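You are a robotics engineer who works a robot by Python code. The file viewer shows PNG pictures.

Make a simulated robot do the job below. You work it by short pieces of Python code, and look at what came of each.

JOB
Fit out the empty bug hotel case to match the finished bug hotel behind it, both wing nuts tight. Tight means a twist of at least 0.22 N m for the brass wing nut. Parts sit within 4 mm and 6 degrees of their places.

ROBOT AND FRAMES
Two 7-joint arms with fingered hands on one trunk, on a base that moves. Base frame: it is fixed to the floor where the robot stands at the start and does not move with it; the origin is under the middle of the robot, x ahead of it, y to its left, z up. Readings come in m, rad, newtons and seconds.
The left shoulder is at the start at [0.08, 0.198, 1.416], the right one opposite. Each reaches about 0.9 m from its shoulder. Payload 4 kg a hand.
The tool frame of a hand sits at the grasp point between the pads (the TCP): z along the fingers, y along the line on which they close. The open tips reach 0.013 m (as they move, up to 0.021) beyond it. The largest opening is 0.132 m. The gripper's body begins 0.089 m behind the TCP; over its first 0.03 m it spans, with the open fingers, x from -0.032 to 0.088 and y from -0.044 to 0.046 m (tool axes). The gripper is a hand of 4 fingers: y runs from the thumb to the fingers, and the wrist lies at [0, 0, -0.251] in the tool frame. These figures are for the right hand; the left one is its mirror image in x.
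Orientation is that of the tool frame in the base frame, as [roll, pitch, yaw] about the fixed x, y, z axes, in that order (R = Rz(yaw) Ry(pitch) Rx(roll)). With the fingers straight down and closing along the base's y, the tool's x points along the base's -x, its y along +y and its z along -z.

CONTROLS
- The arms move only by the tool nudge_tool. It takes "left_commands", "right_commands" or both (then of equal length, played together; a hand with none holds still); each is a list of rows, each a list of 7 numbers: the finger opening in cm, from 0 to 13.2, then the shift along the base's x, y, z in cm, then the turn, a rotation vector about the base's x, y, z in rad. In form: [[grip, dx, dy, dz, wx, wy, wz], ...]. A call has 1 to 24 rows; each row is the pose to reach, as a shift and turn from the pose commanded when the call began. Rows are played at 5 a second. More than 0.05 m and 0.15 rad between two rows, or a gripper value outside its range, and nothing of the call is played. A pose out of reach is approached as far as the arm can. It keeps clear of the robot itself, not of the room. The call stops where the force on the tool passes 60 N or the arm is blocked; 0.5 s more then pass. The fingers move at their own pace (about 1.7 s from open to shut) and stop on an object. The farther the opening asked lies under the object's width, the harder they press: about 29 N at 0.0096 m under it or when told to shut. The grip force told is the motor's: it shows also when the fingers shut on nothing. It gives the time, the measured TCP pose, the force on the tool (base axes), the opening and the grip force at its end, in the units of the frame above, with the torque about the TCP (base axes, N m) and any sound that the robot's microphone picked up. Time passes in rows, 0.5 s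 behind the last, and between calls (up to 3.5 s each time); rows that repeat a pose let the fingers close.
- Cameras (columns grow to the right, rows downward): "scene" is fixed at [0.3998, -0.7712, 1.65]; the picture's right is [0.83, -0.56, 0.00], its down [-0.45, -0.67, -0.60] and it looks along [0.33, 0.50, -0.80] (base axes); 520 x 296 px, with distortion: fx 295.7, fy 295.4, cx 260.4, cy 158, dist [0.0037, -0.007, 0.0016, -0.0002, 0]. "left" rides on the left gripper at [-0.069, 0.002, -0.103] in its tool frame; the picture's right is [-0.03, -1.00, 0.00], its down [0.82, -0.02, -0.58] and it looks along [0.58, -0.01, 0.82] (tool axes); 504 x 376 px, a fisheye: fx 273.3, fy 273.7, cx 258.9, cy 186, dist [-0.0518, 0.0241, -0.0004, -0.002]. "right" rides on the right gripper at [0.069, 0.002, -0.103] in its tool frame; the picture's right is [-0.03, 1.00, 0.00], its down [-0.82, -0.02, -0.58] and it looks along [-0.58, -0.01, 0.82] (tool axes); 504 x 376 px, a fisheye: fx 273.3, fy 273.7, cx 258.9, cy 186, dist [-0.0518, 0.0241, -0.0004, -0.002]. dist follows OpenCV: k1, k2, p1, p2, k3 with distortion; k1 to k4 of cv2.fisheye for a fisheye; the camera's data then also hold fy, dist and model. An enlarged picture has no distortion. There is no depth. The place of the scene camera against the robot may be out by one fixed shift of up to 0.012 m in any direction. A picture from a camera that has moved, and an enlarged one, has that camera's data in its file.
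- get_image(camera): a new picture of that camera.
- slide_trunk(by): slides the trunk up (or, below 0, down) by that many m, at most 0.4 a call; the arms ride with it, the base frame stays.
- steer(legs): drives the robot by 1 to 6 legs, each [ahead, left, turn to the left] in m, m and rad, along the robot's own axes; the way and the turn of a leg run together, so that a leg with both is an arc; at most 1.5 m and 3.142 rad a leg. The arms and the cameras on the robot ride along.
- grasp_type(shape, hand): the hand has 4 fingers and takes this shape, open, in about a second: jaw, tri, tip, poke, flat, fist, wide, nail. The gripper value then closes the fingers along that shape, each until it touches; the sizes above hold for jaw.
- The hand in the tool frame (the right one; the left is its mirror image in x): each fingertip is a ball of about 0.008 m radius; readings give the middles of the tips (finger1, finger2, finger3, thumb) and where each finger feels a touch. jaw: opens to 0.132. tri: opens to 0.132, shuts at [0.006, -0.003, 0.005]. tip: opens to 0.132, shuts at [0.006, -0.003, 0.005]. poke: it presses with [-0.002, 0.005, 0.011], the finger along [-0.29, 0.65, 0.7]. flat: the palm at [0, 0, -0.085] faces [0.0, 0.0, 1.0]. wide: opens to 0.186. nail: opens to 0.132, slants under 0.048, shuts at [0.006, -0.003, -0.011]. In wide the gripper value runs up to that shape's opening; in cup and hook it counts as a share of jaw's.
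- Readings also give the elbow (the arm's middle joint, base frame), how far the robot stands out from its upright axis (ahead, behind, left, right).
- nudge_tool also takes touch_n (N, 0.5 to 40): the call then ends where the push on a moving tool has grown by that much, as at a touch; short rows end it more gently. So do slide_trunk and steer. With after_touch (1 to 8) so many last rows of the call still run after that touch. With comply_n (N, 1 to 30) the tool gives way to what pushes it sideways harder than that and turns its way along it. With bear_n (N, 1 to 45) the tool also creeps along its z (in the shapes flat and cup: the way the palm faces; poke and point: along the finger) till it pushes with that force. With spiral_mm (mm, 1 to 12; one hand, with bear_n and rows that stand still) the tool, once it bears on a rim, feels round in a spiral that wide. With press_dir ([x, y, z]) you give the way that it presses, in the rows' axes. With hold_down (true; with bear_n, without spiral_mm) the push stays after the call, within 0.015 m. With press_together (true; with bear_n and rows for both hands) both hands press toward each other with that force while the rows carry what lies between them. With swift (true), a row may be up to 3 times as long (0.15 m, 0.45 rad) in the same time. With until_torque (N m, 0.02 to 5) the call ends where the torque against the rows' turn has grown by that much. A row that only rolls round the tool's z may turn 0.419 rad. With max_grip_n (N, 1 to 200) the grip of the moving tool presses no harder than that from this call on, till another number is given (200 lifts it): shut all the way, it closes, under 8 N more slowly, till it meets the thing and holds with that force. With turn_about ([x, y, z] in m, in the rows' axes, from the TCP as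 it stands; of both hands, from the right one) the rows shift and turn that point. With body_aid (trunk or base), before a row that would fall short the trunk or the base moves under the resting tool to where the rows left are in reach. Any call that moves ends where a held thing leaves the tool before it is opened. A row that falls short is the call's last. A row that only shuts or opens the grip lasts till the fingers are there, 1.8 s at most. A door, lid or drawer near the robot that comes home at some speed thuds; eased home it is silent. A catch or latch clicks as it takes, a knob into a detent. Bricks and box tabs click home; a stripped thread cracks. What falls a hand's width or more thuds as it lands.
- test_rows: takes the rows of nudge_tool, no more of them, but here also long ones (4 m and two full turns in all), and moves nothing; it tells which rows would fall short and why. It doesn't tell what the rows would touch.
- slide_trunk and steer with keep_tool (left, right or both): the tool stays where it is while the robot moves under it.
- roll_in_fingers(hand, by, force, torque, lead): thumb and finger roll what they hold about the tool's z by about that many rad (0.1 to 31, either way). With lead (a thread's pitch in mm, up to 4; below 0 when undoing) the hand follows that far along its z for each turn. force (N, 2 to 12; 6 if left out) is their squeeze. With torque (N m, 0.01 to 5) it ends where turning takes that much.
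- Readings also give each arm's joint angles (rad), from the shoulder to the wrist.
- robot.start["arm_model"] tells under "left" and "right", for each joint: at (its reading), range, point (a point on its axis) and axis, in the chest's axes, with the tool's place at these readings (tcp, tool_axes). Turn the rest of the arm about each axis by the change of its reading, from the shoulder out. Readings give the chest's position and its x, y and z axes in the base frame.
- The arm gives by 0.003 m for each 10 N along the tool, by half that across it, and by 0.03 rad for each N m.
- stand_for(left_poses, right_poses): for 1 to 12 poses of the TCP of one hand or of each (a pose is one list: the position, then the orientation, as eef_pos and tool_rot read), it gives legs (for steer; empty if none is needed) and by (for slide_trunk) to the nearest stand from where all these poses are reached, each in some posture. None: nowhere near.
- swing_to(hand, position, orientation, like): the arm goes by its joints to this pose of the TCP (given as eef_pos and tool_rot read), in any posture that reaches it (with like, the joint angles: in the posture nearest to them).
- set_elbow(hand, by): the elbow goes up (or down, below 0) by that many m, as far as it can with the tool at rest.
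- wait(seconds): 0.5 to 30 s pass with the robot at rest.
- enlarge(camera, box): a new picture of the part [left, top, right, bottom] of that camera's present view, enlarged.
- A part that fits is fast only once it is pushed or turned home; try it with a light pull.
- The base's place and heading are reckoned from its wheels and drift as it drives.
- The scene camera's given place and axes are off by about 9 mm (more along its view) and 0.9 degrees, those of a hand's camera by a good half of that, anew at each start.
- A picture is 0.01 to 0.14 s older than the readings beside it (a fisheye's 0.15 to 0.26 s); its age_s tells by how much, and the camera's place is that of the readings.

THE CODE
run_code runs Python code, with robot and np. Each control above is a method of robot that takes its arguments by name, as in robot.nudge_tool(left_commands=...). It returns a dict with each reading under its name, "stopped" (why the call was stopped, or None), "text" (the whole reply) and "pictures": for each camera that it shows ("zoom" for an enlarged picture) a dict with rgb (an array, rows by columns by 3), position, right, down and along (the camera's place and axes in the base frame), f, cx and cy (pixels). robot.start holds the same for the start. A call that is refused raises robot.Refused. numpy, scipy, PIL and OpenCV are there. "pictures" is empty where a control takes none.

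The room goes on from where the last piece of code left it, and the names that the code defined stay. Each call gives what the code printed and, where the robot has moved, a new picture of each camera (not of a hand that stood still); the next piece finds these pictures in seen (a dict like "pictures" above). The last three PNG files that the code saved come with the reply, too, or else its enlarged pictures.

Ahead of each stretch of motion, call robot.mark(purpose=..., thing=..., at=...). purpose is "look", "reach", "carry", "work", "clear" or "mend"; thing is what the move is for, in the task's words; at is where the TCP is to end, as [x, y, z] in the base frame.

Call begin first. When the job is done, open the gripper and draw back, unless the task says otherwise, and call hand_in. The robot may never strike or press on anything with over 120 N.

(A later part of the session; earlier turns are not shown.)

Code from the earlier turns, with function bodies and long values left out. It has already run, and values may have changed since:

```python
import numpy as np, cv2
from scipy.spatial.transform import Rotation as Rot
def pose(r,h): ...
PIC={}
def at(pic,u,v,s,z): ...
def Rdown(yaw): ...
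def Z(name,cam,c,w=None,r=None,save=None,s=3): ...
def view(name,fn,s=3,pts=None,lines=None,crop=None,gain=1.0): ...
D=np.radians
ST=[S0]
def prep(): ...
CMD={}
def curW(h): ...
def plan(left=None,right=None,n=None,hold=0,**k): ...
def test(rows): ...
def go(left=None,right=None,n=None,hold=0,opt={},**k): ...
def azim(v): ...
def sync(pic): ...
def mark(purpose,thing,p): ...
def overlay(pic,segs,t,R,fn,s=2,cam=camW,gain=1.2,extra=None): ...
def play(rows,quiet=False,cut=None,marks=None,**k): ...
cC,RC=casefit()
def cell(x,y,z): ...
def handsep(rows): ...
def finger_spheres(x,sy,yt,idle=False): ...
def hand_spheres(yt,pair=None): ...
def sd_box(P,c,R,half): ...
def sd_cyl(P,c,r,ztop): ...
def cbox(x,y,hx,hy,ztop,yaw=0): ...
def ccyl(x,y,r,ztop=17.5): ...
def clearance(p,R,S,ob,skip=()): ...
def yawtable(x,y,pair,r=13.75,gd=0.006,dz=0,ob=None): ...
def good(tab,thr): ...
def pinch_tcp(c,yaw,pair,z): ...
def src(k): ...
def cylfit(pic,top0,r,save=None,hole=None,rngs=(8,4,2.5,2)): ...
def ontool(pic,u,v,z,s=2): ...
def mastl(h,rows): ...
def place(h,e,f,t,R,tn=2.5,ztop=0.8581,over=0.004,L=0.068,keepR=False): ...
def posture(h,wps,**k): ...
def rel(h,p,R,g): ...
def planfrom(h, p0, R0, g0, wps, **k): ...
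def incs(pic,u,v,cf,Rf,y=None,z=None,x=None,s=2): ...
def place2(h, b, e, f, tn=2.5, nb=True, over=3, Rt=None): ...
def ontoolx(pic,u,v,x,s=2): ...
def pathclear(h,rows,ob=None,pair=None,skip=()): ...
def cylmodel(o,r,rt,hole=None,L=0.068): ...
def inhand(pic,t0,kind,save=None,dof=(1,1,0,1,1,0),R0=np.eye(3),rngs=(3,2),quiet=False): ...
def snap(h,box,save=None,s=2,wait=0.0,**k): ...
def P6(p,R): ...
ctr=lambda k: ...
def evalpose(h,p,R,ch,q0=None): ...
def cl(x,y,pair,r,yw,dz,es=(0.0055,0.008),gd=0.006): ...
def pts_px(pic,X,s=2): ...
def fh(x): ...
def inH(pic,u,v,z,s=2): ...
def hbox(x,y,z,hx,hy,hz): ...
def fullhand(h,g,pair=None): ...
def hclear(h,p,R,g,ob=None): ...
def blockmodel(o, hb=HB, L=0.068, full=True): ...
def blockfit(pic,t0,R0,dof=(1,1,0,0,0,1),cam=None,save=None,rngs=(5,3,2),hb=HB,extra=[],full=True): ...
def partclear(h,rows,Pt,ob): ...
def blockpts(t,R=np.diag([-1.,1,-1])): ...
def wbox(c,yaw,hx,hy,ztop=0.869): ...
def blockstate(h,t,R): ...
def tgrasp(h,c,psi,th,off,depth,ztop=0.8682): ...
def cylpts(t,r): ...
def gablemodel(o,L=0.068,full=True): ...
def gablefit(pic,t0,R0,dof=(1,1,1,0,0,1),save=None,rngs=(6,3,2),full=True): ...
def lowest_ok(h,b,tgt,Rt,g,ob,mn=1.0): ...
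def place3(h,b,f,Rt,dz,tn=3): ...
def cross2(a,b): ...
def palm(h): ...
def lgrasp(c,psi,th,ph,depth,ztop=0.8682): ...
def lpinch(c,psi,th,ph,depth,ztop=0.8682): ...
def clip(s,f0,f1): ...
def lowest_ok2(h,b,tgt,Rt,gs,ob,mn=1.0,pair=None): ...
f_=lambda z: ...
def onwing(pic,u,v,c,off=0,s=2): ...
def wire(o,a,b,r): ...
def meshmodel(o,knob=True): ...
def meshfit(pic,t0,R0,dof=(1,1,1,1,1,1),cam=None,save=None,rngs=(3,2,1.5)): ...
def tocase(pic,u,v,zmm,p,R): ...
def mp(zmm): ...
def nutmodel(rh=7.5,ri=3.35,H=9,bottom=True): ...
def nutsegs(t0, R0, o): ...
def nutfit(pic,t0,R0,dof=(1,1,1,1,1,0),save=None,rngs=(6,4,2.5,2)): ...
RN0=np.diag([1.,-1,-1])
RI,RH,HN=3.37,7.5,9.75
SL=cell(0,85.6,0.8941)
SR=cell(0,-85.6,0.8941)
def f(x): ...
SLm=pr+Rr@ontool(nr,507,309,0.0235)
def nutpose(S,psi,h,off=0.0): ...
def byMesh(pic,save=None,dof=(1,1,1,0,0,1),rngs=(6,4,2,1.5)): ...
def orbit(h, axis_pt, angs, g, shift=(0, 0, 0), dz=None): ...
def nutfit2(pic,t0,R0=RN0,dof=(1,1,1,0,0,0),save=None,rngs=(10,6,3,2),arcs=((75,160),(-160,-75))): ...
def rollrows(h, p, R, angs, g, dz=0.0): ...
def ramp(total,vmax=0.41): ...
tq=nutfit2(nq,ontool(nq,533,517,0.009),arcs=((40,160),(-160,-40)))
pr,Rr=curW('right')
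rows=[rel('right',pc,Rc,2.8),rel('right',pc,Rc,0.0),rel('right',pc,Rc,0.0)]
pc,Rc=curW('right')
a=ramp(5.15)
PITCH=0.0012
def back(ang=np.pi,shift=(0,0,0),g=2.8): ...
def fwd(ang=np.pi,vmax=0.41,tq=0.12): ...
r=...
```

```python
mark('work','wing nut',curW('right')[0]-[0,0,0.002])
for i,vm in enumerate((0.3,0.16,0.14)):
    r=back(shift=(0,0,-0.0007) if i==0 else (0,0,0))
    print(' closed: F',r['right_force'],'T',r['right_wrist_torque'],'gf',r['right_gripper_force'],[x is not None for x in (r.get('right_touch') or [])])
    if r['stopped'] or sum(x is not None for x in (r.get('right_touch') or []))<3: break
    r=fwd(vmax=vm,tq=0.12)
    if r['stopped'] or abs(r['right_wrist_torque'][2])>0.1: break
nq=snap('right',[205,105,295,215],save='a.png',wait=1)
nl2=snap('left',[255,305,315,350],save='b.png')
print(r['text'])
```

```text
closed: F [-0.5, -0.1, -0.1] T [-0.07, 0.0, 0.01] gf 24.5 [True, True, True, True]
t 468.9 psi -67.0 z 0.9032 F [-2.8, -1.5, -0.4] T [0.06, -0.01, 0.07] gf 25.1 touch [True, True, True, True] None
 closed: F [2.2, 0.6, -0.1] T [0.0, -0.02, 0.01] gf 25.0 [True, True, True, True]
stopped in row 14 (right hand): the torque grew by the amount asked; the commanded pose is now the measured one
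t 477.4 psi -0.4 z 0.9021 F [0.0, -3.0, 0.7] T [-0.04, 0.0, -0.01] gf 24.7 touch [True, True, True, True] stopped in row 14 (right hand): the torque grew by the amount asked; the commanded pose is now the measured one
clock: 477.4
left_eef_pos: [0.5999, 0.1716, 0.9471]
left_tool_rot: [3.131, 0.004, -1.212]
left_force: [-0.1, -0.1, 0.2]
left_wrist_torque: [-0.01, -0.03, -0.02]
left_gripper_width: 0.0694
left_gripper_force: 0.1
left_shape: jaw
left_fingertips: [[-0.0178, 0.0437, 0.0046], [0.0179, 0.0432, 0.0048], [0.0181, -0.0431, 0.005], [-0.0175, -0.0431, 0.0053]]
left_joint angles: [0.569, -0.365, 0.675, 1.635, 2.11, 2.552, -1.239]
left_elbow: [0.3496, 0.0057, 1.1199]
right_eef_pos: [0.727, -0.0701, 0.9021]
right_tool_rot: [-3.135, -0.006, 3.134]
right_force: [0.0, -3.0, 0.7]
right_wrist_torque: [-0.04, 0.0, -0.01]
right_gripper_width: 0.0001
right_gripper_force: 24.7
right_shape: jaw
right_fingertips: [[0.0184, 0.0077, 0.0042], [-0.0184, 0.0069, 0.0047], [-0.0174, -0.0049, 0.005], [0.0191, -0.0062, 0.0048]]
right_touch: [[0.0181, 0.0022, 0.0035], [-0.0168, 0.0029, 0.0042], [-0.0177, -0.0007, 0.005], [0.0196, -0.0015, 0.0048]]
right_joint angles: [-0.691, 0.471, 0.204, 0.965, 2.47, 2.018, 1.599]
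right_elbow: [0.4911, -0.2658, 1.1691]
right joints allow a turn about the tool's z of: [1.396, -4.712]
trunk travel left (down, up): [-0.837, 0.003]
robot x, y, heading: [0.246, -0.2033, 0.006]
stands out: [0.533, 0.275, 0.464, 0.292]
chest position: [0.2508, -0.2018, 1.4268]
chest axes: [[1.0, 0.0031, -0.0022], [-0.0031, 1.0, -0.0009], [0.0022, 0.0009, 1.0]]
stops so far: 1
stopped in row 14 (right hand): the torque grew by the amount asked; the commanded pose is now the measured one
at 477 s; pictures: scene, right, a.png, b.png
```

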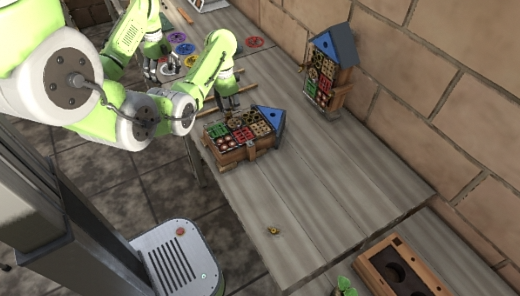

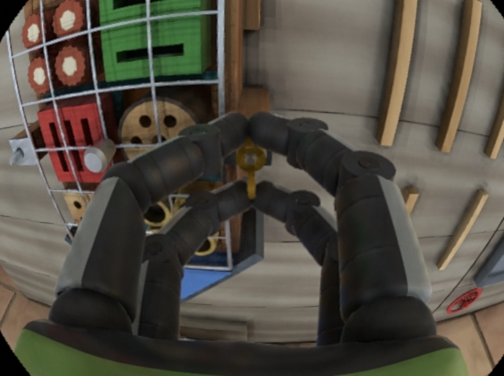

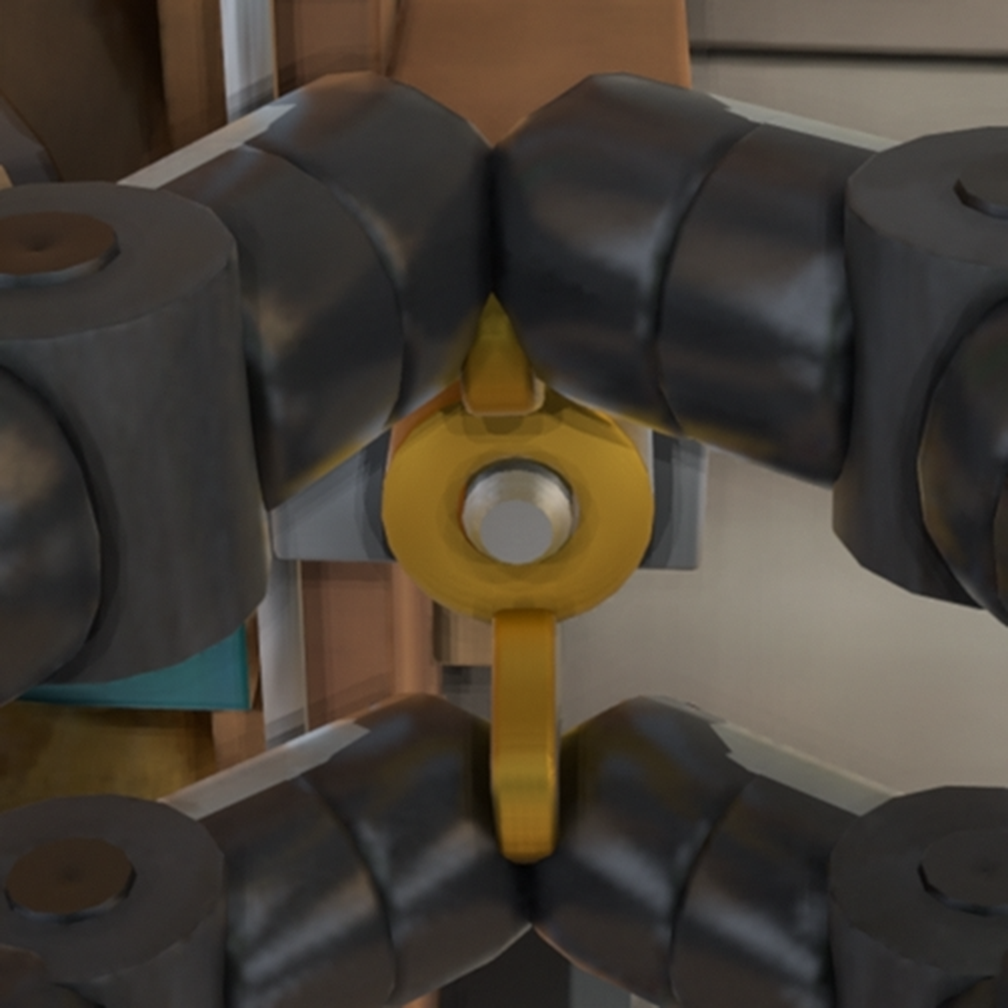

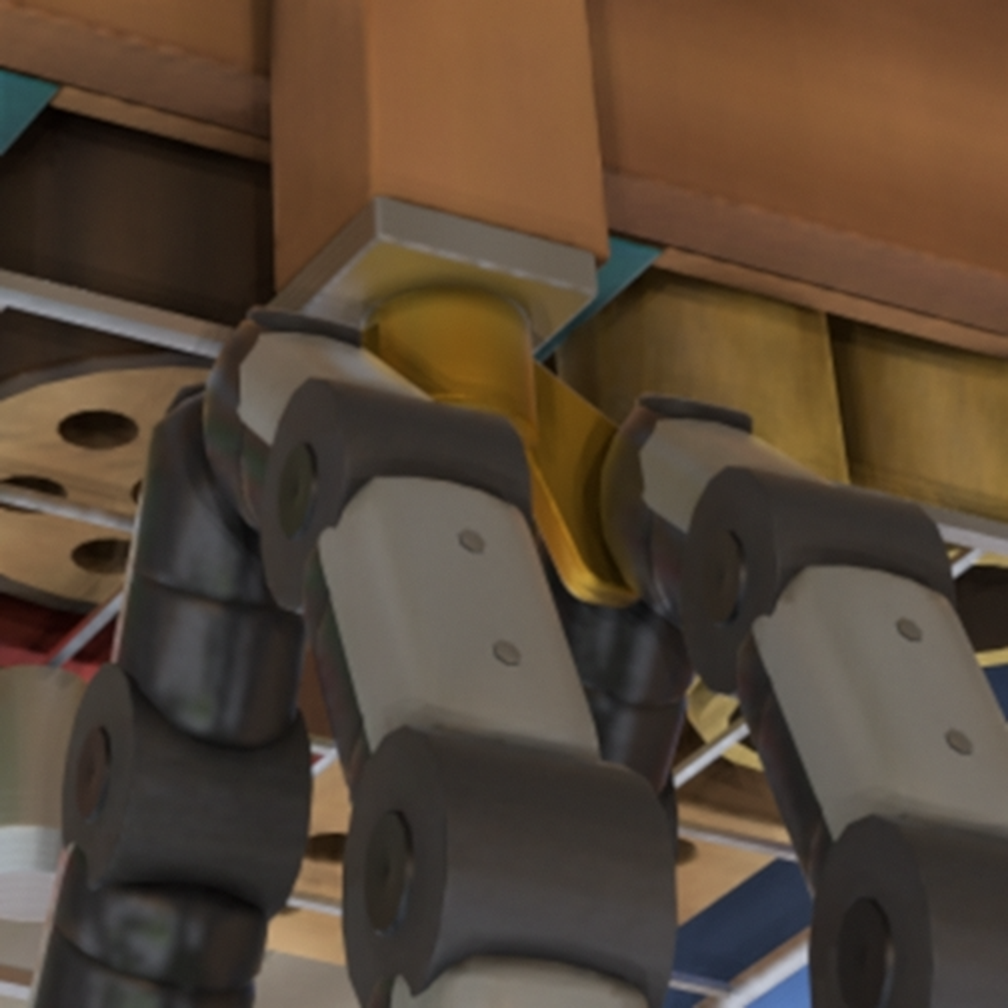

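```python
CMD.pop('right',None); p,R=curW('right'); psi0=np.degrees(azim(-R[:,0]))
a=np.arange(1,25)*0.028
mark('work','wing nut',p)
r=play({'right':rollrows('right',p,R,a,0.0)},until_torque=0.30)
print(psi0,np.degrees(azim(-pose(r,'right')[1][:,0])),r['right_touch'],r['right_fingertips'])
nq2=snap('right',[205,105,295,215],save='a.png',wait=1)
nl2=snap('left',[255,305,315,350],save='b.png')
```

```text
right meas-cmd mm [-0.2 -0.3  0. ] deg [ 0.51 -0.21 17.19]
t 482.5 stopped: stopped in row 16 (right hand): the torque grew by the amount asked; the commanded pose is now the measured one
right [ 0.7268 -0.0704  0.9021] rpy [180.   -0.1 158.3] F [-1.1, -0.7, 0.0] T [-0.03, 0.01, 0.17] w 0.0001 gf 25.3 q [-0.69  0.48  0.18  0.99  2.47  2.02  1.97]
["right joints allow a turn about the tool's z of: [1.047, -5.061]", 'stops so far: 1', 'stopped in row 16 (right hand): the torque grew by the amount asked; the commanded pose is now the measured one']
-0.8337230095977147 -21.74905698486663 [[0.0183, 0.0013, 0.0037], [-0.0166, 0.0035, 0.0036], [-0.017, 0.0005, 0.0049], [0.0182, -0.0031, 0.0046]] [[0.0185, 0.0046, 0.0043], [-0.0172, 0.0081, 0.0036], [-0.0178, -0.0038, 0.0058], [0.0184, -0.0074, 0.0051]]
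at 483 s; pictures: scene, right, a.png, b.png
```

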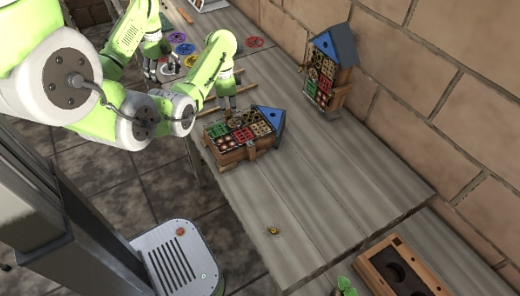

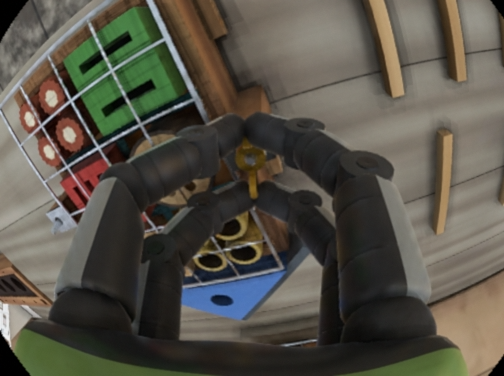

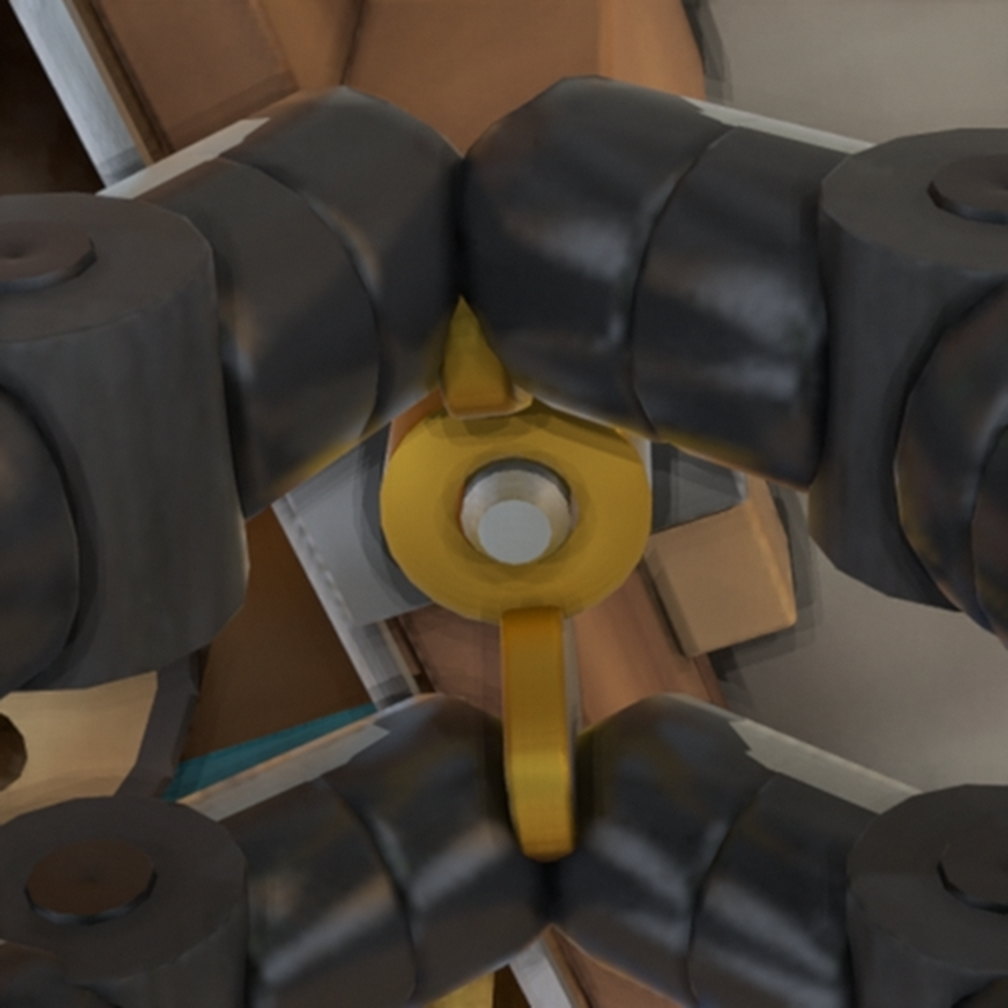

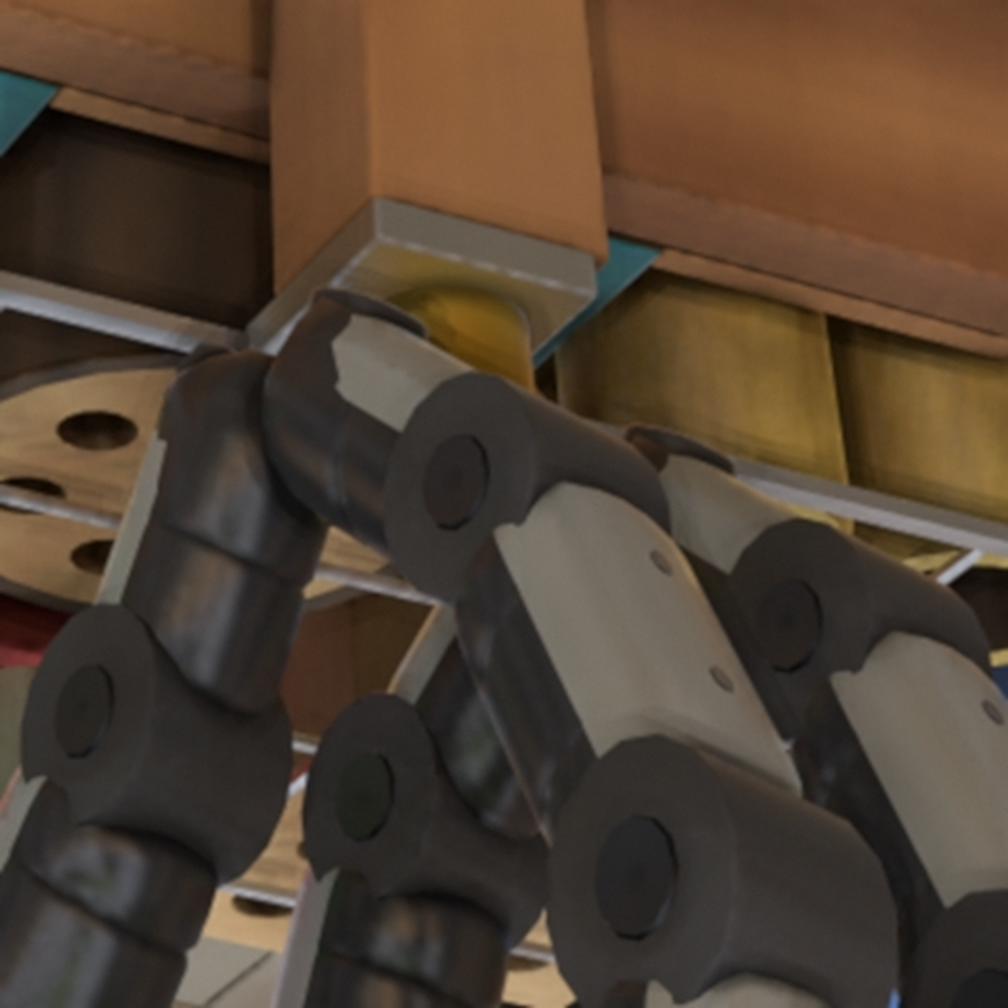

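```python
CMD.pop('right',None); p,R=curW('right'); psi0=np.degrees(azim(-R[:,0]))
a=[0.03,0.06,0.09,0.12,0.12,0.12]
r=play({'right':rollrows('right',p,R,a,0.0)},until_torque=0.33)
print(psi0,np.degrees(azim(-pose(r,'right')[1][:,0])),r['right_touch'],r['right_fingertips'])
print([l for l in r['text'].split('\n') if 'mean' in l or 'torque' in l])
nq3=snap('right',[205,105,295,215],save='a.png',wait=1)
```

```text
right meas-cmd mm [ 0.1 -0.1  0. ] deg [-0.02  0.07  0.4 ]
t 484.7 stopped: None
right [ 0.7269 -0.0705  0.9021] rpy [-180.    -0.2  151.8] F [1.7, -4.1, -0.3] T [-0.02, 0.05, 0.31] w 0.0001 gf 25.7 q [-0.69  0.48  0.18  0.99  2.47  2.02  2.08]
["right joints allow a turn about the tool's z of: [0.873, -5.236]", 'stops so far: 1']
-22.14775298846433 -28.22348006984494 [[0.0169, 0.0006, 0.004], [-0.0168, 0.0035, 0.0027], [-0.0174, 0.0009, 0.0049], [0.0187, -0.0044, 0.0054]] [[0.0185, 0.0046, 0.0043], [-0.0172, 0.0081, 0.0036], [-0.0178, -0.0038, 0.0058], [0.0182, -0.0074, 0.0044]]
['left_mean force: [-0.14, -0.42, -0.22]', 'left_wrist_torque: [0.02, -0.02, -0.01]', 'right_mean force: [2.34, -4.09, 0.16]', 'right_wrist_torque: [-0.02, 0.05, 0.31]']
at 485 s; pictures: scene, right, a.png
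```

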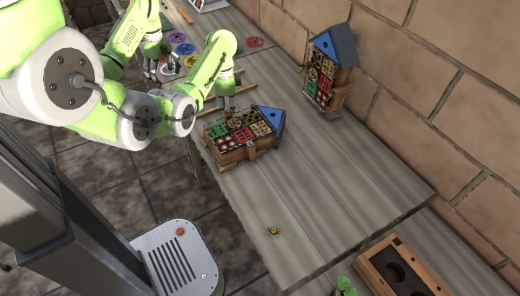

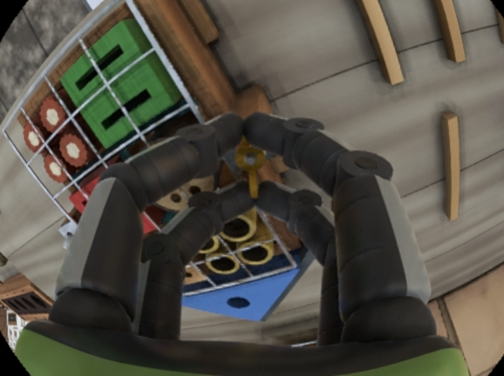

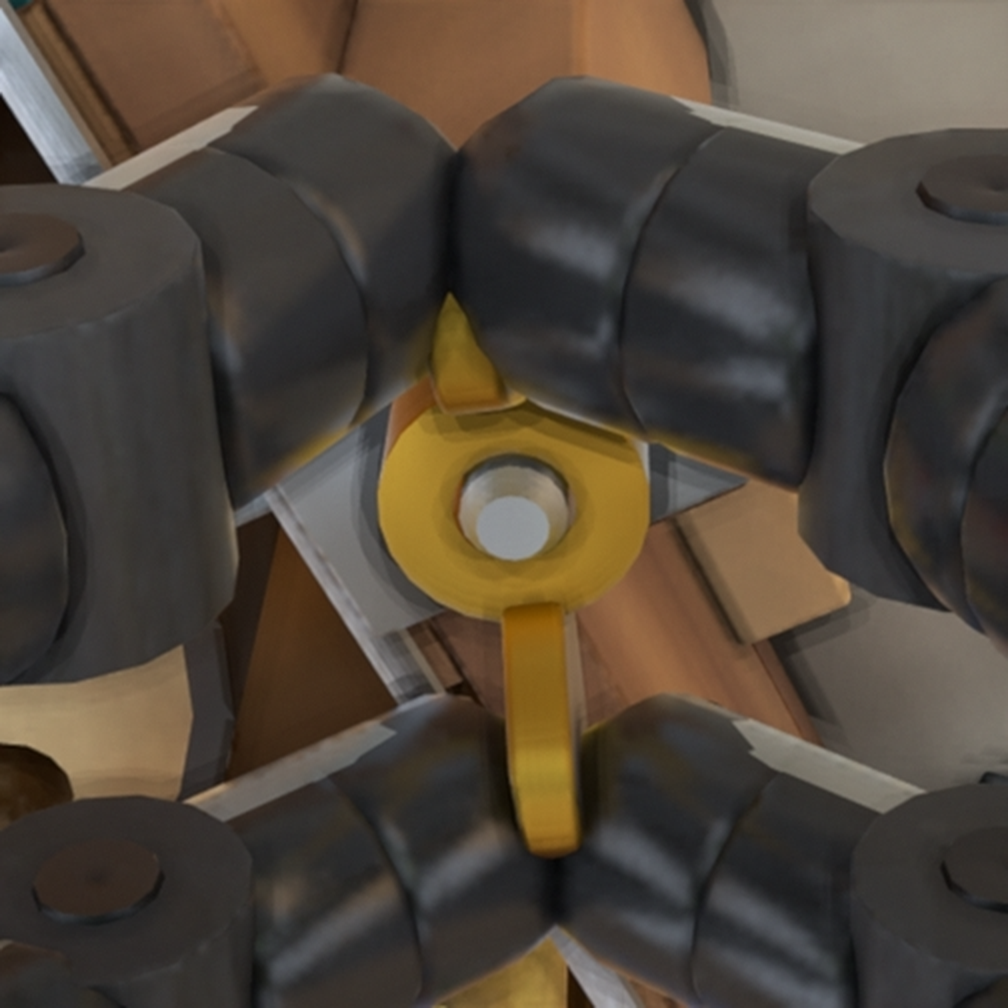

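```python
Z('s1','scene',(273,230),24,r=ST[0]); prep(); view('s1','a.png',2)
print([k for k in PIC if k[0]=='r'][-30:])
overlay('r159',[],cC,RC,'b.png') if False else None
```

```text
['r125', 'r129', 'r131', 'r132', 'r137', 'r139', 'r149', 'r150', 'r152', 'r153', 'r154', 'r155', 'r156', 'r157', 'r160', 'r161', 'r163', 'r164', 'r166', 'r168', 'r169', 'r171', 'r172', 'r174', 'r176', 'r178', 'r180', 'r182', 'r184', 'r186']
at 485 s; pictures: a.png
```

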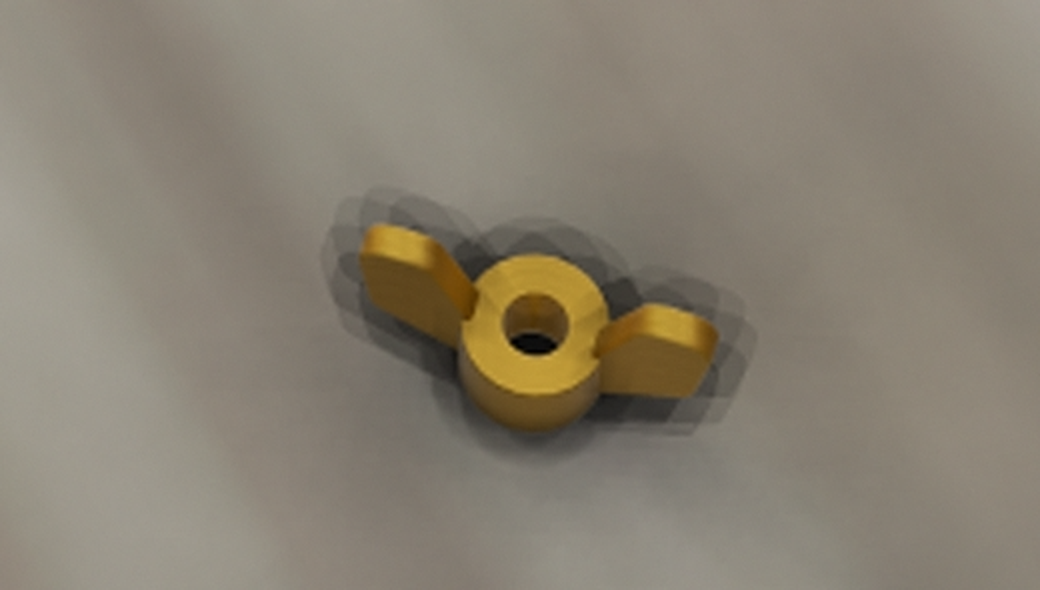

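```python
c1=at('s1',536,324,2,0.8103); w1=at('s1',378,238,2,0.820); w2=at('s1',700,330,2,0.820); print(c1,w1,w2,np.degrees(azim(w1-w2)))
psi1=np.degrees(azim(w1-w2))%180
CMD.pop('right',None); p,R=curW('right')
ph=np.append(c1[:2],0.8103+0.030); Rh=Rdown(D(psi1))
rl=planfrom('right',p,R,2.8,[(p+[0,0,0.035],R,2.8,0.02),(np.array([0.68,-0.25,0.945]),Rdown(D(40)),2.8),(np.array([0.63,-0.45,0.90]),Rdown(D(psi1-20)),2.8),(ph+[0,0,0.015],Rh,2.8),(ph,Rh,2.8,0.015)],w=0.145)
rl=[[2.8,0,0,0,0,0,0]]+rl
print(len(rl),test({'right':rl}),mastl('right',rl),pathclear('right',rl))
```

```text
[ 0.6225 -0.5084  0.8103] [ 0.6119 -0.4954  0.82  ] [ 0.633  -0.5212  0.82  ] 129.34874492310593
25 every row is in reach
right fingertips at the last pose, as now bent (base frame): [[0.632, -0.524, 0.836], [0.606, -0.498, 0.836], [0.616, -0.491, 0.835], [0.642, -0.516, 0.835]] [0.277, 0.276, 0.276, 0.272, 0.263, 0.253, 0.243, 0.233, 0.223, 0.212, 0.202, 0.192, 0.182, 0.172, 0.163, 0.155, 0.147, 0.141, 0.135, 0.131, 0.13, 0.132, 0.136, 0.139, 0.139] [(10, 'log'), (17, 'log'), (24, 'studL'), (27, 'studL'), (29, 'studL'), (39, 'studL'), (49, 'red'), (50, 'red'), (48, 'studR'), (37, 'studR'), (33, 'studR'), (33, 'studR'), (38, 'studR'), (50, 'studR'), (65, 'postR'), (81, 'postR'), (99, 'postR'), (119, 'postR'), (139, 'postR'), (158, 'postR'), (174, 'postR'), (189, 'postR'), (203, 'postR'), (208, 'postR'), (209, 'postR')]
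at 485 s; pictures: scene
```

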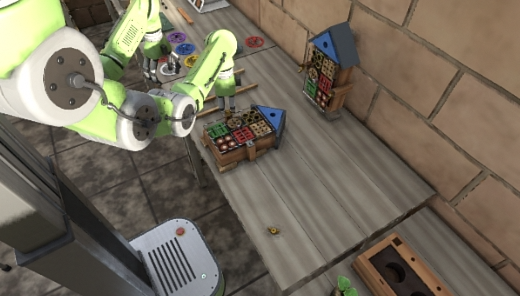

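```python
r=play({'right':rl},cut=[5],marks=[('clear','wing nut',p+[0,0,0.04]),('reach','second wing nut',ph)])
nq=snap('right',[205,85,295,195],save='a.png',wait=1)
nl2=snap('left',[255,305,315,350],save='b.png')
```

```text
right meas-cmd mm [-0.9 -1.  -1.3] deg [ 0.05  0.3  -0.34]
t 492.1 stopped: None
right [ 0.6239 -0.5081  0.839 ] rpy [179.8   0.2 -50.6] F [-0.4, 0.0, -0.1] T [-0.01, -0.03, 0.0] w 0.0267 gf 0.0 q [ 0.36 -0.46  0.76  1.27  2.52  1.92 -1.66]
["right joints allow a turn about the tool's z of: [4.712, -1.396]", 'stops so far: 1']
at 492 s; pictures: scene, right, a.png, b.png
```

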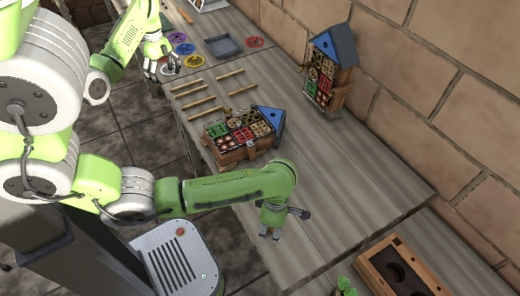

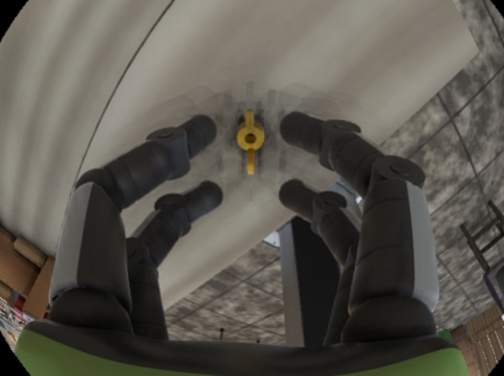

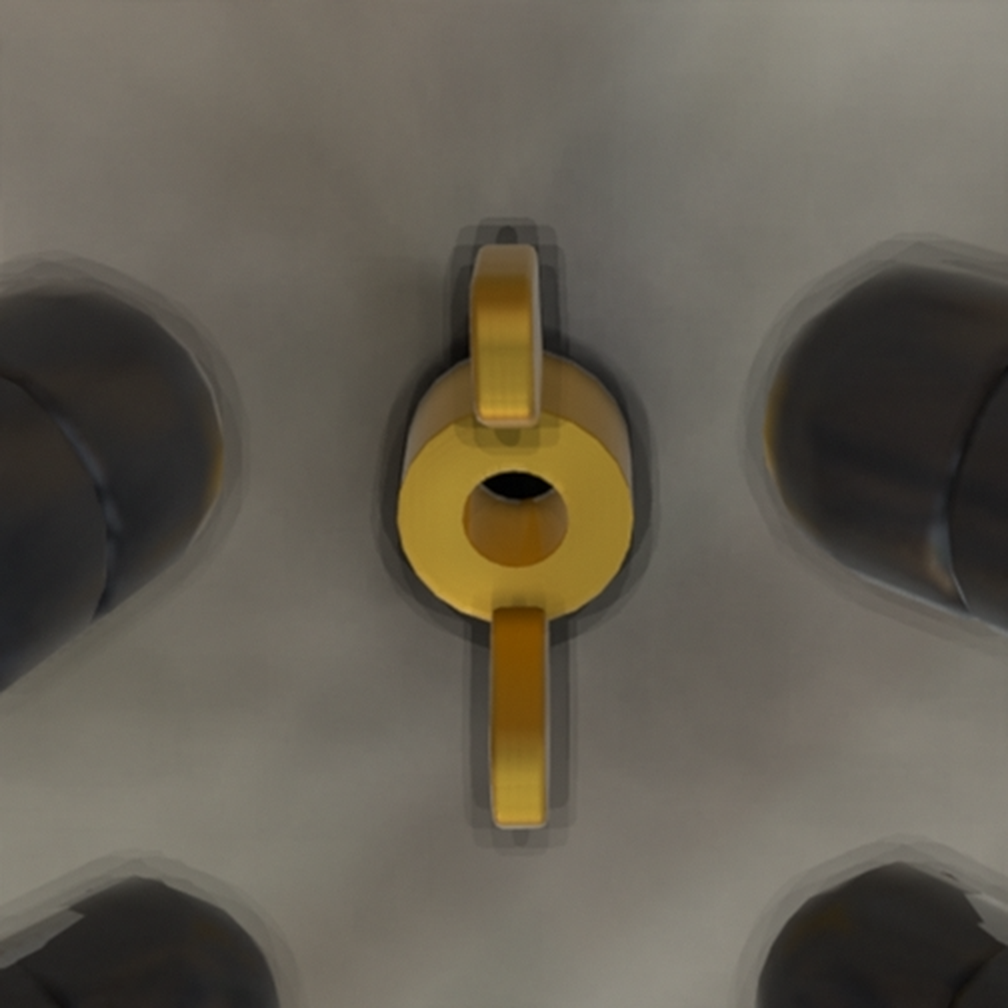

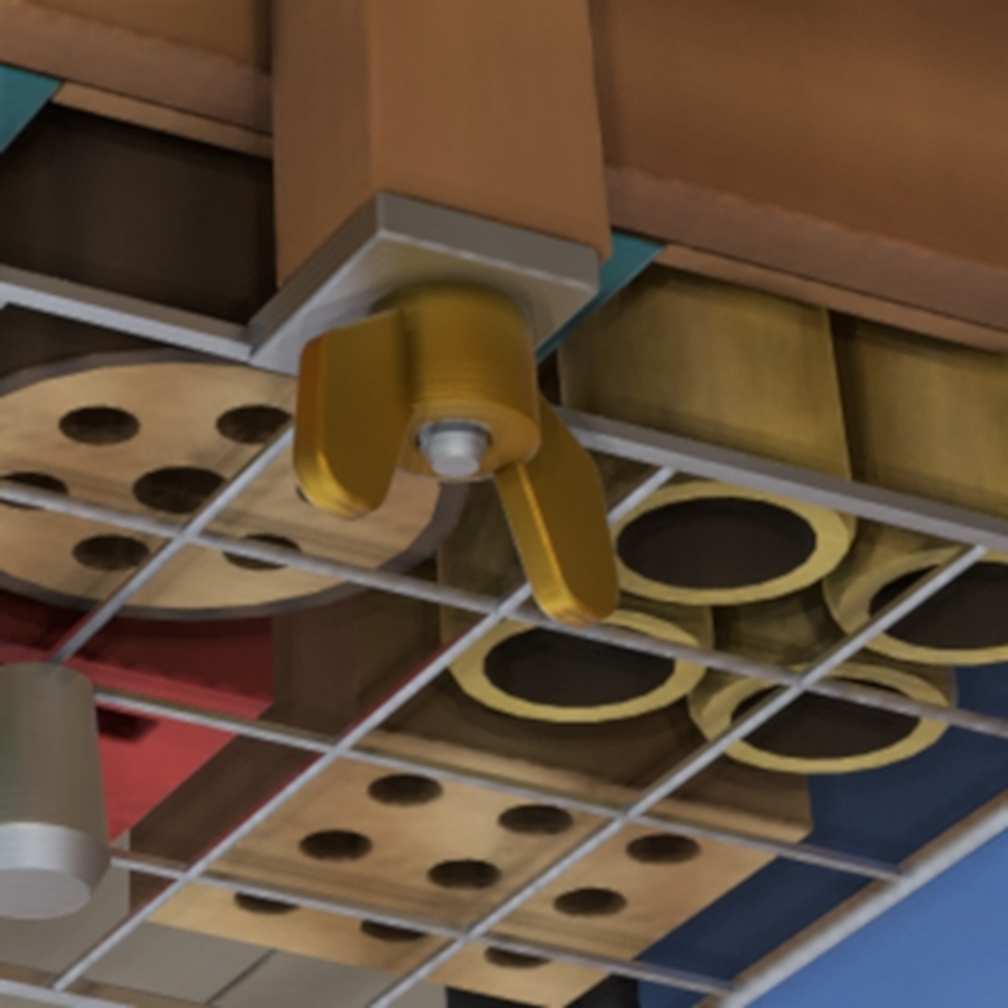

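```python
tq=nutfit2(nq,ontool(nq,516,518,0.028),arcs=((40,160),(-160,-40))); print(tq*1000)
wa=ontool(nq,520,800,0.019)-ontool(nq,505,330,0.019); wang=np.arctan2(-wa[1],-wa[0]); print('wing angle',np.degrees(wang))
sync(nq); p,R=curW('right'); hub=p+R@tq; print(hub,p)
psi=azim(-(R@[np.cos(wang),np.sin(wang),0])); Rg=Rdown(psi)
hub=p+R@ontool(nq,516,518,(tq[2]+p[2]-0.8103)/2)
pg=hub+[0,0,0.0085]; print(pg)
mark('reach','second wing nut',pg)
r=go(right=[(pg,Rg,2.4,0.008)],smooth=0.5)
nq=snap('right',[205,105,295,215],save='a.png',wait=1)
tq=nutfit2(nq,ontool(nq,512,517,0.0085),arcs=((40,160),(-160,-40)),rngs=(14,8,3,2),save='a.png'); print(tq*1000,r['right_fingertips'])
```

```text
fit ['r187'] shift mm [-0.95 -0.17  1.79] deg [0. 0. 0.] inl 143 / 145 / 146 rms 0.26
[ 1.5895 -0.3922 29.786 ]
wing angle 0.5293128992249957
sync right est-meas [-0.   0.2 -0.1] [ 0.01 -0.04 -0.01]
[ 0.6226 -0.5101  0.8091] [ 0.6215 -0.5092  0.8389]
[ 0.6228 -0.5105  0.8182]
right meas-cmd mm [0.7 1.4 1.5] deg [-0.24 -0.07  0.08]
t 493.5 stopped: None
right [ 0.6259 -0.5078  0.8197] rpy [179.9  -0.2 -51.1] F [0.0, -0.5, 0.9] T [-0.02, -0.03, 0.04] w 0.0235 gf 0.1 q [ 0.35 -0.42  0.7   1.24  2.56  1.83 -1.61]
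["right joints allow a turn about the tool's z of: [4.538, -1.396]", 'stops so far: 1']
fit ['r189'] shift mm [-0.83  1.21 -0.36] deg [0. 0. 0.] inl 143 / 145 / 146 rms 0.25
[-0.4442  1.2799  8.1397] [[0.0173, 0.0194, 0.005], [-0.0181, 0.0211, 0.006], [-0.0184, -0.0199, 0.0048], [0.018, -0.0196, 0.0061]]
at 494 s; pictures: scene, right, a.png
```

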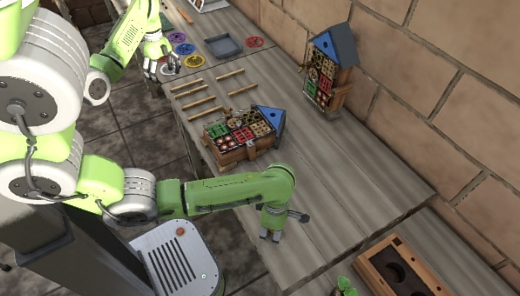

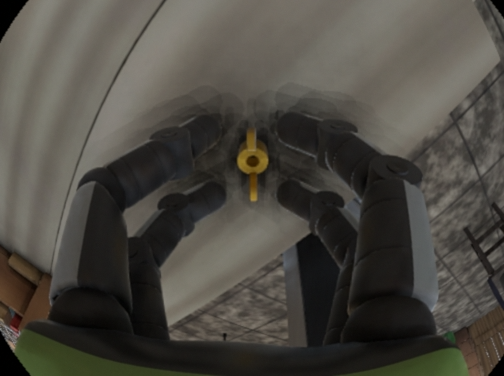

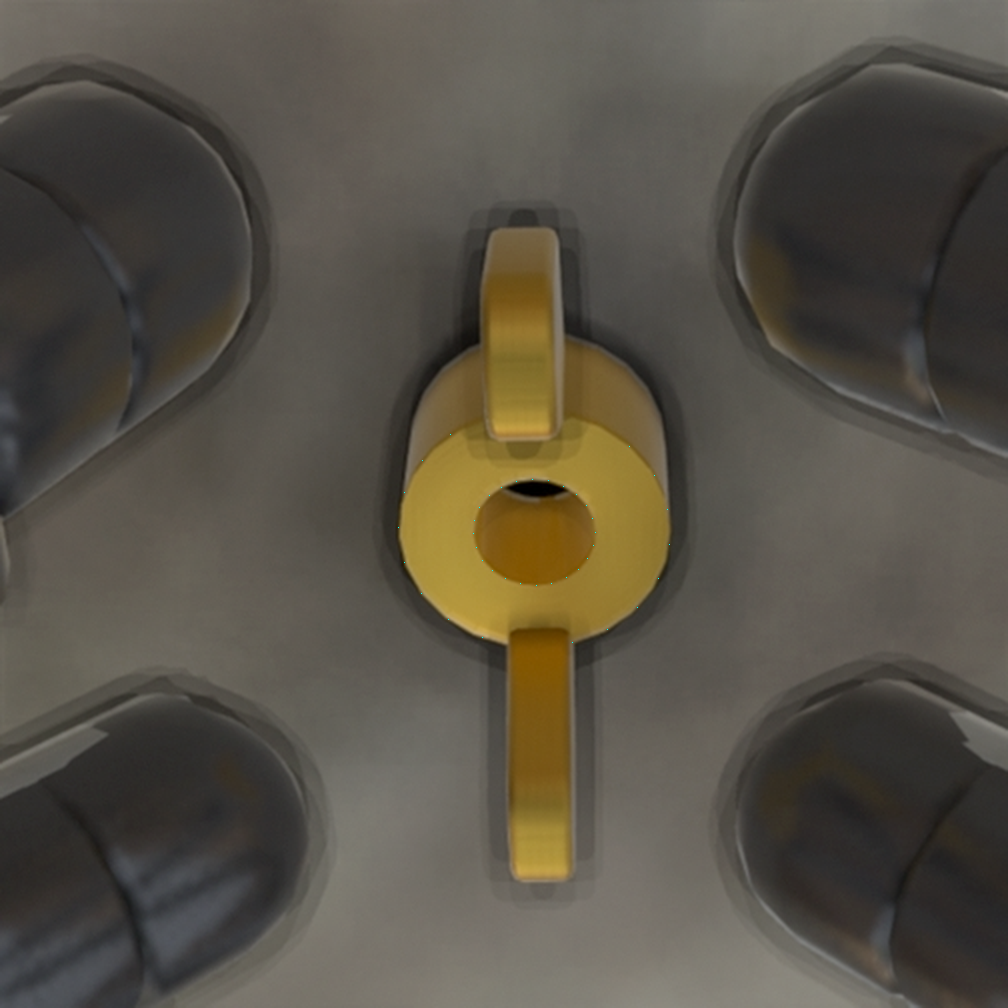

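```python
p,R=curW('right'); p=p+R@[-0.0003,0.0008,0]
r=play({'right':[rel('right',p,R,2.0),rel('right',p,R,0.0),rel('right',p,R,0.0)]},max_grip_n=20)
print(r['right_touch'],r['right_fingertips'])
nq=snap('right',[205,105,295,215],save='a.png',wait=1)
if sum(x is not None for x in (r.get('right_touch') or []))==4:
    ph2=cell(0,-85.6,0.92)
    mark('carry','second wing nut',ph2)
    r=go(right=[(p+[0,0,0.025],R,0.0,0.01)],smooth=0.4)
    print(r['right_touch'],r['right_fingertips'])
    nq=snap('right',[205,105,295,215],save='b.png',wait=1)
```

```text
right meas-cmd mm [0.8 1.7 1.5] deg [-0.24 -0.07  0.08]
t 496.2 stopped: None
right [ 0.6252 -0.5078  0.8197] rpy [179.9  -0.2 -51.1] F [-0.2, 0.6, 0.4] T [0.0, 0.03, 0.01] w 0.0006 gf 20.2 q [ 0.35 -0.43  0.71  1.24  2.56  1.83 -1.6 ]
["right joints allow a turn about the tool's z of: [4.538, -1.396]", 'stops so far: 1']
[[0.0184, 0.0044, 0.0043], [-0.0175, 0.0013, 0.0036], [-0.0178, -0.0028, 0.0043], [0.018, -0.0003, 0.0041]] [[0.0179, 0.0092, 0.0037], [-0.0178, 0.0061, 0.004], [-0.0182, -0.0082, 0.0042], [0.0187, -0.0041, 0.0041]]
right meas-cmd mm [-0.4  2.   1.3] deg [-0.32 -0.14  0.08]
t 497.4 stopped: None
right [ 0.624  -0.5075  0.8445] rpy [179.9  -0.3 -51.1] F [0.5, 0.1, -0.5] T [0.02, 0.02, 0.02] w 0.0006 gf 20.1 q [ 0.35 -0.47  0.77  1.29  2.52  1.93 -1.65]
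["right joints allow a turn about the tool's z of: [4.712, -1.396]", 'stops so far: 1']
[[0.018, 0.0049, 0.0043], [-0.018, 0.0008, 0.0048], [-0.0179, -0.0037, 0.0041], [0.0183, 0.0004, 0.0036]] [[0.0179, 0.0092, 0.0037], [-0.0178, 0.0061, 0.004], [-0.0182, -0.0082, 0.0042], [0.0187, -0.0041, 0.0041]]
at 497 s; pictures: scene, right, a.png, b.png
```

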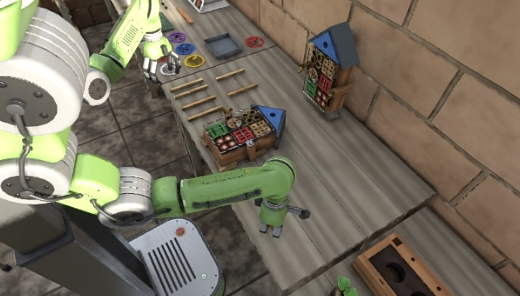

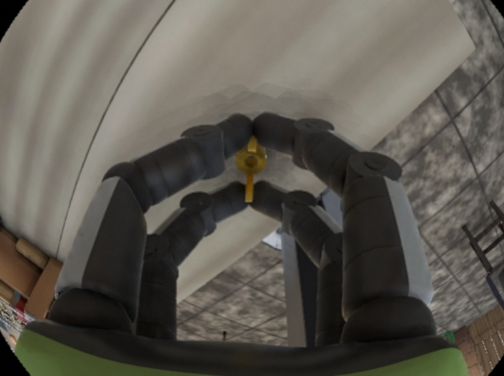

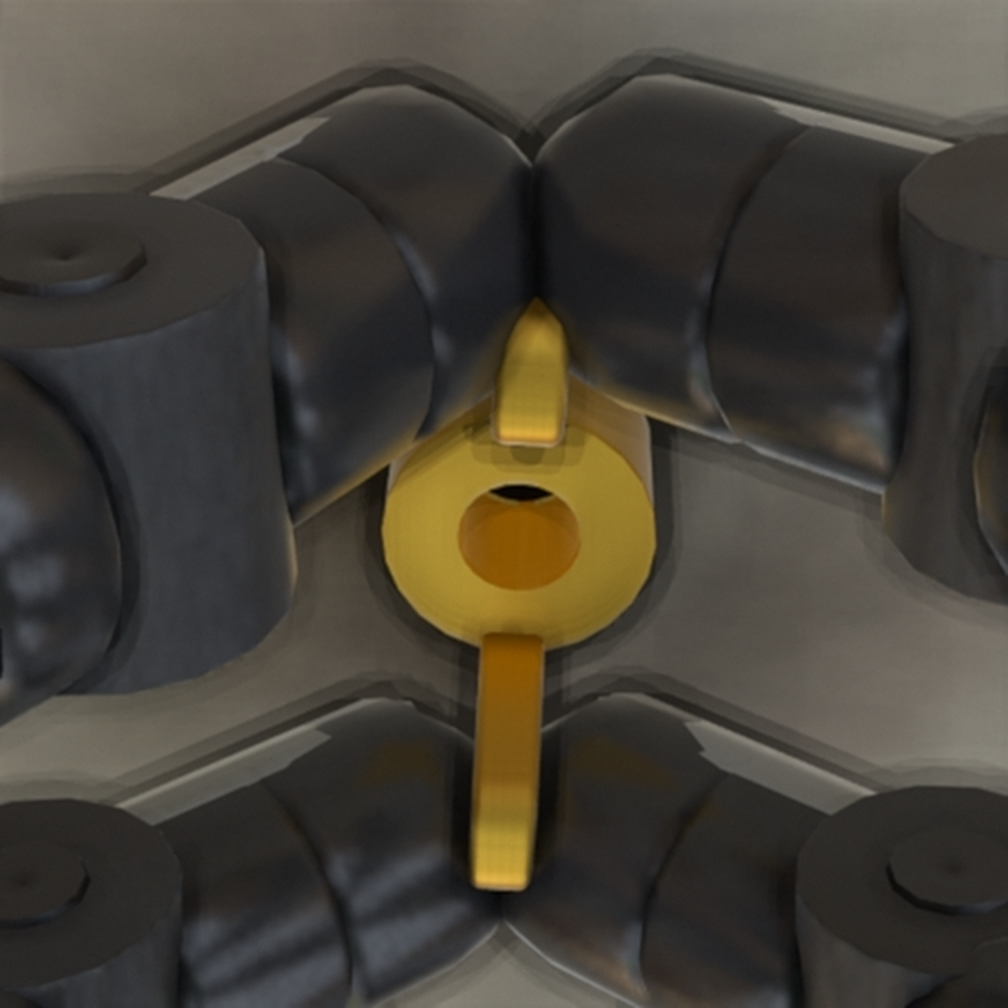

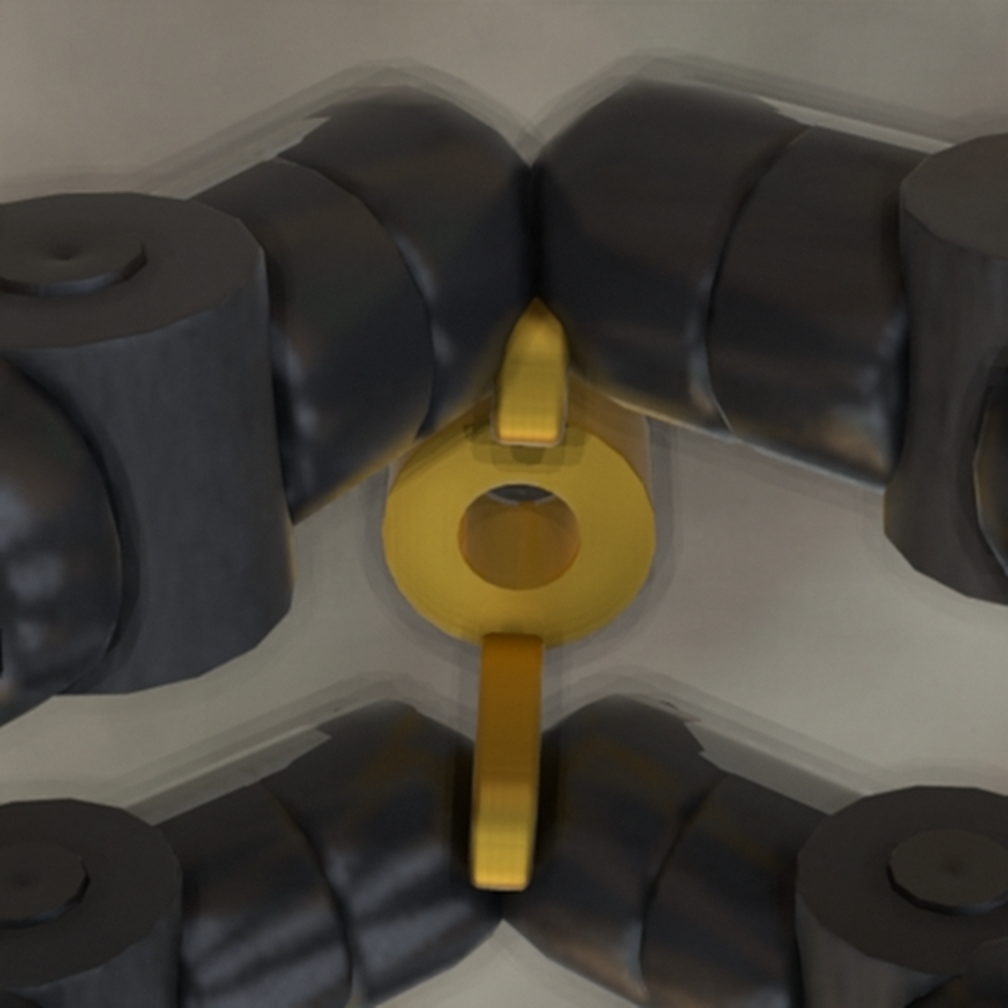

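```python
tN,RN=nutfit(nq,ontool(nq,519,537,0.0082),RN0); print(tN*1000,np.degrees(Rot.from_matrix(RN@RN0.T).as_rotvec()))
def nutpose(S,psi,h,off=0.0):
    R=Rdown(D(psi)); b=tN+[0,0,HN/1000]
    return S+[0,0,h]-R@(b+[off,0,0]),R
SRm=SLm+(SR-SL); ph,Rh=nutpose(SRm,230,0.012,0.023); print(ph)
p,R=curW('right')
rows=plan(right=[(p+[0.01,0.04,0.05],Rdown(D(150)),0.0),(ph+[-0.02,-0.04,0.012],Rdown(D(215)),0.0),(ph,Rh,0.0,0.02)],w=0.145)
tt=test(rows); pc_=pathclear('right',rows['right']); print(len(rows['right']),tt,mastl('right',rows['right']),pc_)
if 'every row' in tt and min(x[0] for x in pc_)>8:
    mark('carry','second wing nut',ph); r=play(rows)
    nr=snap('right',[195,60,305,205],save='a.png',wait=1)
    nq=snap('right',[220,125,280,185],save='b.png')
    nf=snap('right',[100,20,460,300],save='c.png')
```

```text
fit ['r191'] shift mm [ 0.56  0.02 -1.  ] deg [0.66 0.7  0.  ] inl 125 / 125 / 125 rms 0.26
[-0.1689  0.4661  7.2031] [0.6566 0.7002 0.    ]
[ 0.7008 -0.2608  0.9235]
15 every row is in reach
right fingertips at the last pose, as now bent (base frame): [[0.72, -0.25, 0.921], [0.695, -0.276, 0.921], [0.684, -0.267, 0.921], [0.71, -0.242, 0.921]] [0.141, 0.139, 0.138, 0.139, 0.141, 0.144, 0.149, 0.154, 0.161, 0.168, 0.175, 0.184, 0.193, 0.201, 0.205] [(212, 'postR'), (202, 'postR'), (190, 'postR'), (178, 'postR'), (163, 'postR'), (144, 'postR'), (126, 'studR'), (110, 'postR'), (94, 'postR'), (76, 'postR'), (59, 'studR'), (41, 'studR'), (25, 'studR'), (15, 'studR'), (13, 'studR')]
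right meas-cmd mm [ 0.8  0.5 -0.2] deg [ 0.28  0.33 -0.26]
t 501.0 stopped: None
right [ 0.7023 -0.2585  0.9233] rpy [-179.6    0.    50.1] F [-0.7, -0.1, -0.6] T [-0.01, -0.03, 0.02] w 0.0006 gf 19.7 q [-0.36 -0.29  1.02  0.99  2.41  2.14 -2.83]
["right joints allow a turn about the tool's z of: [5.934, -0.175]", 'stops so far: 1']
at 501 s; pictures: scene, right, a.png, b.png, c.png
```

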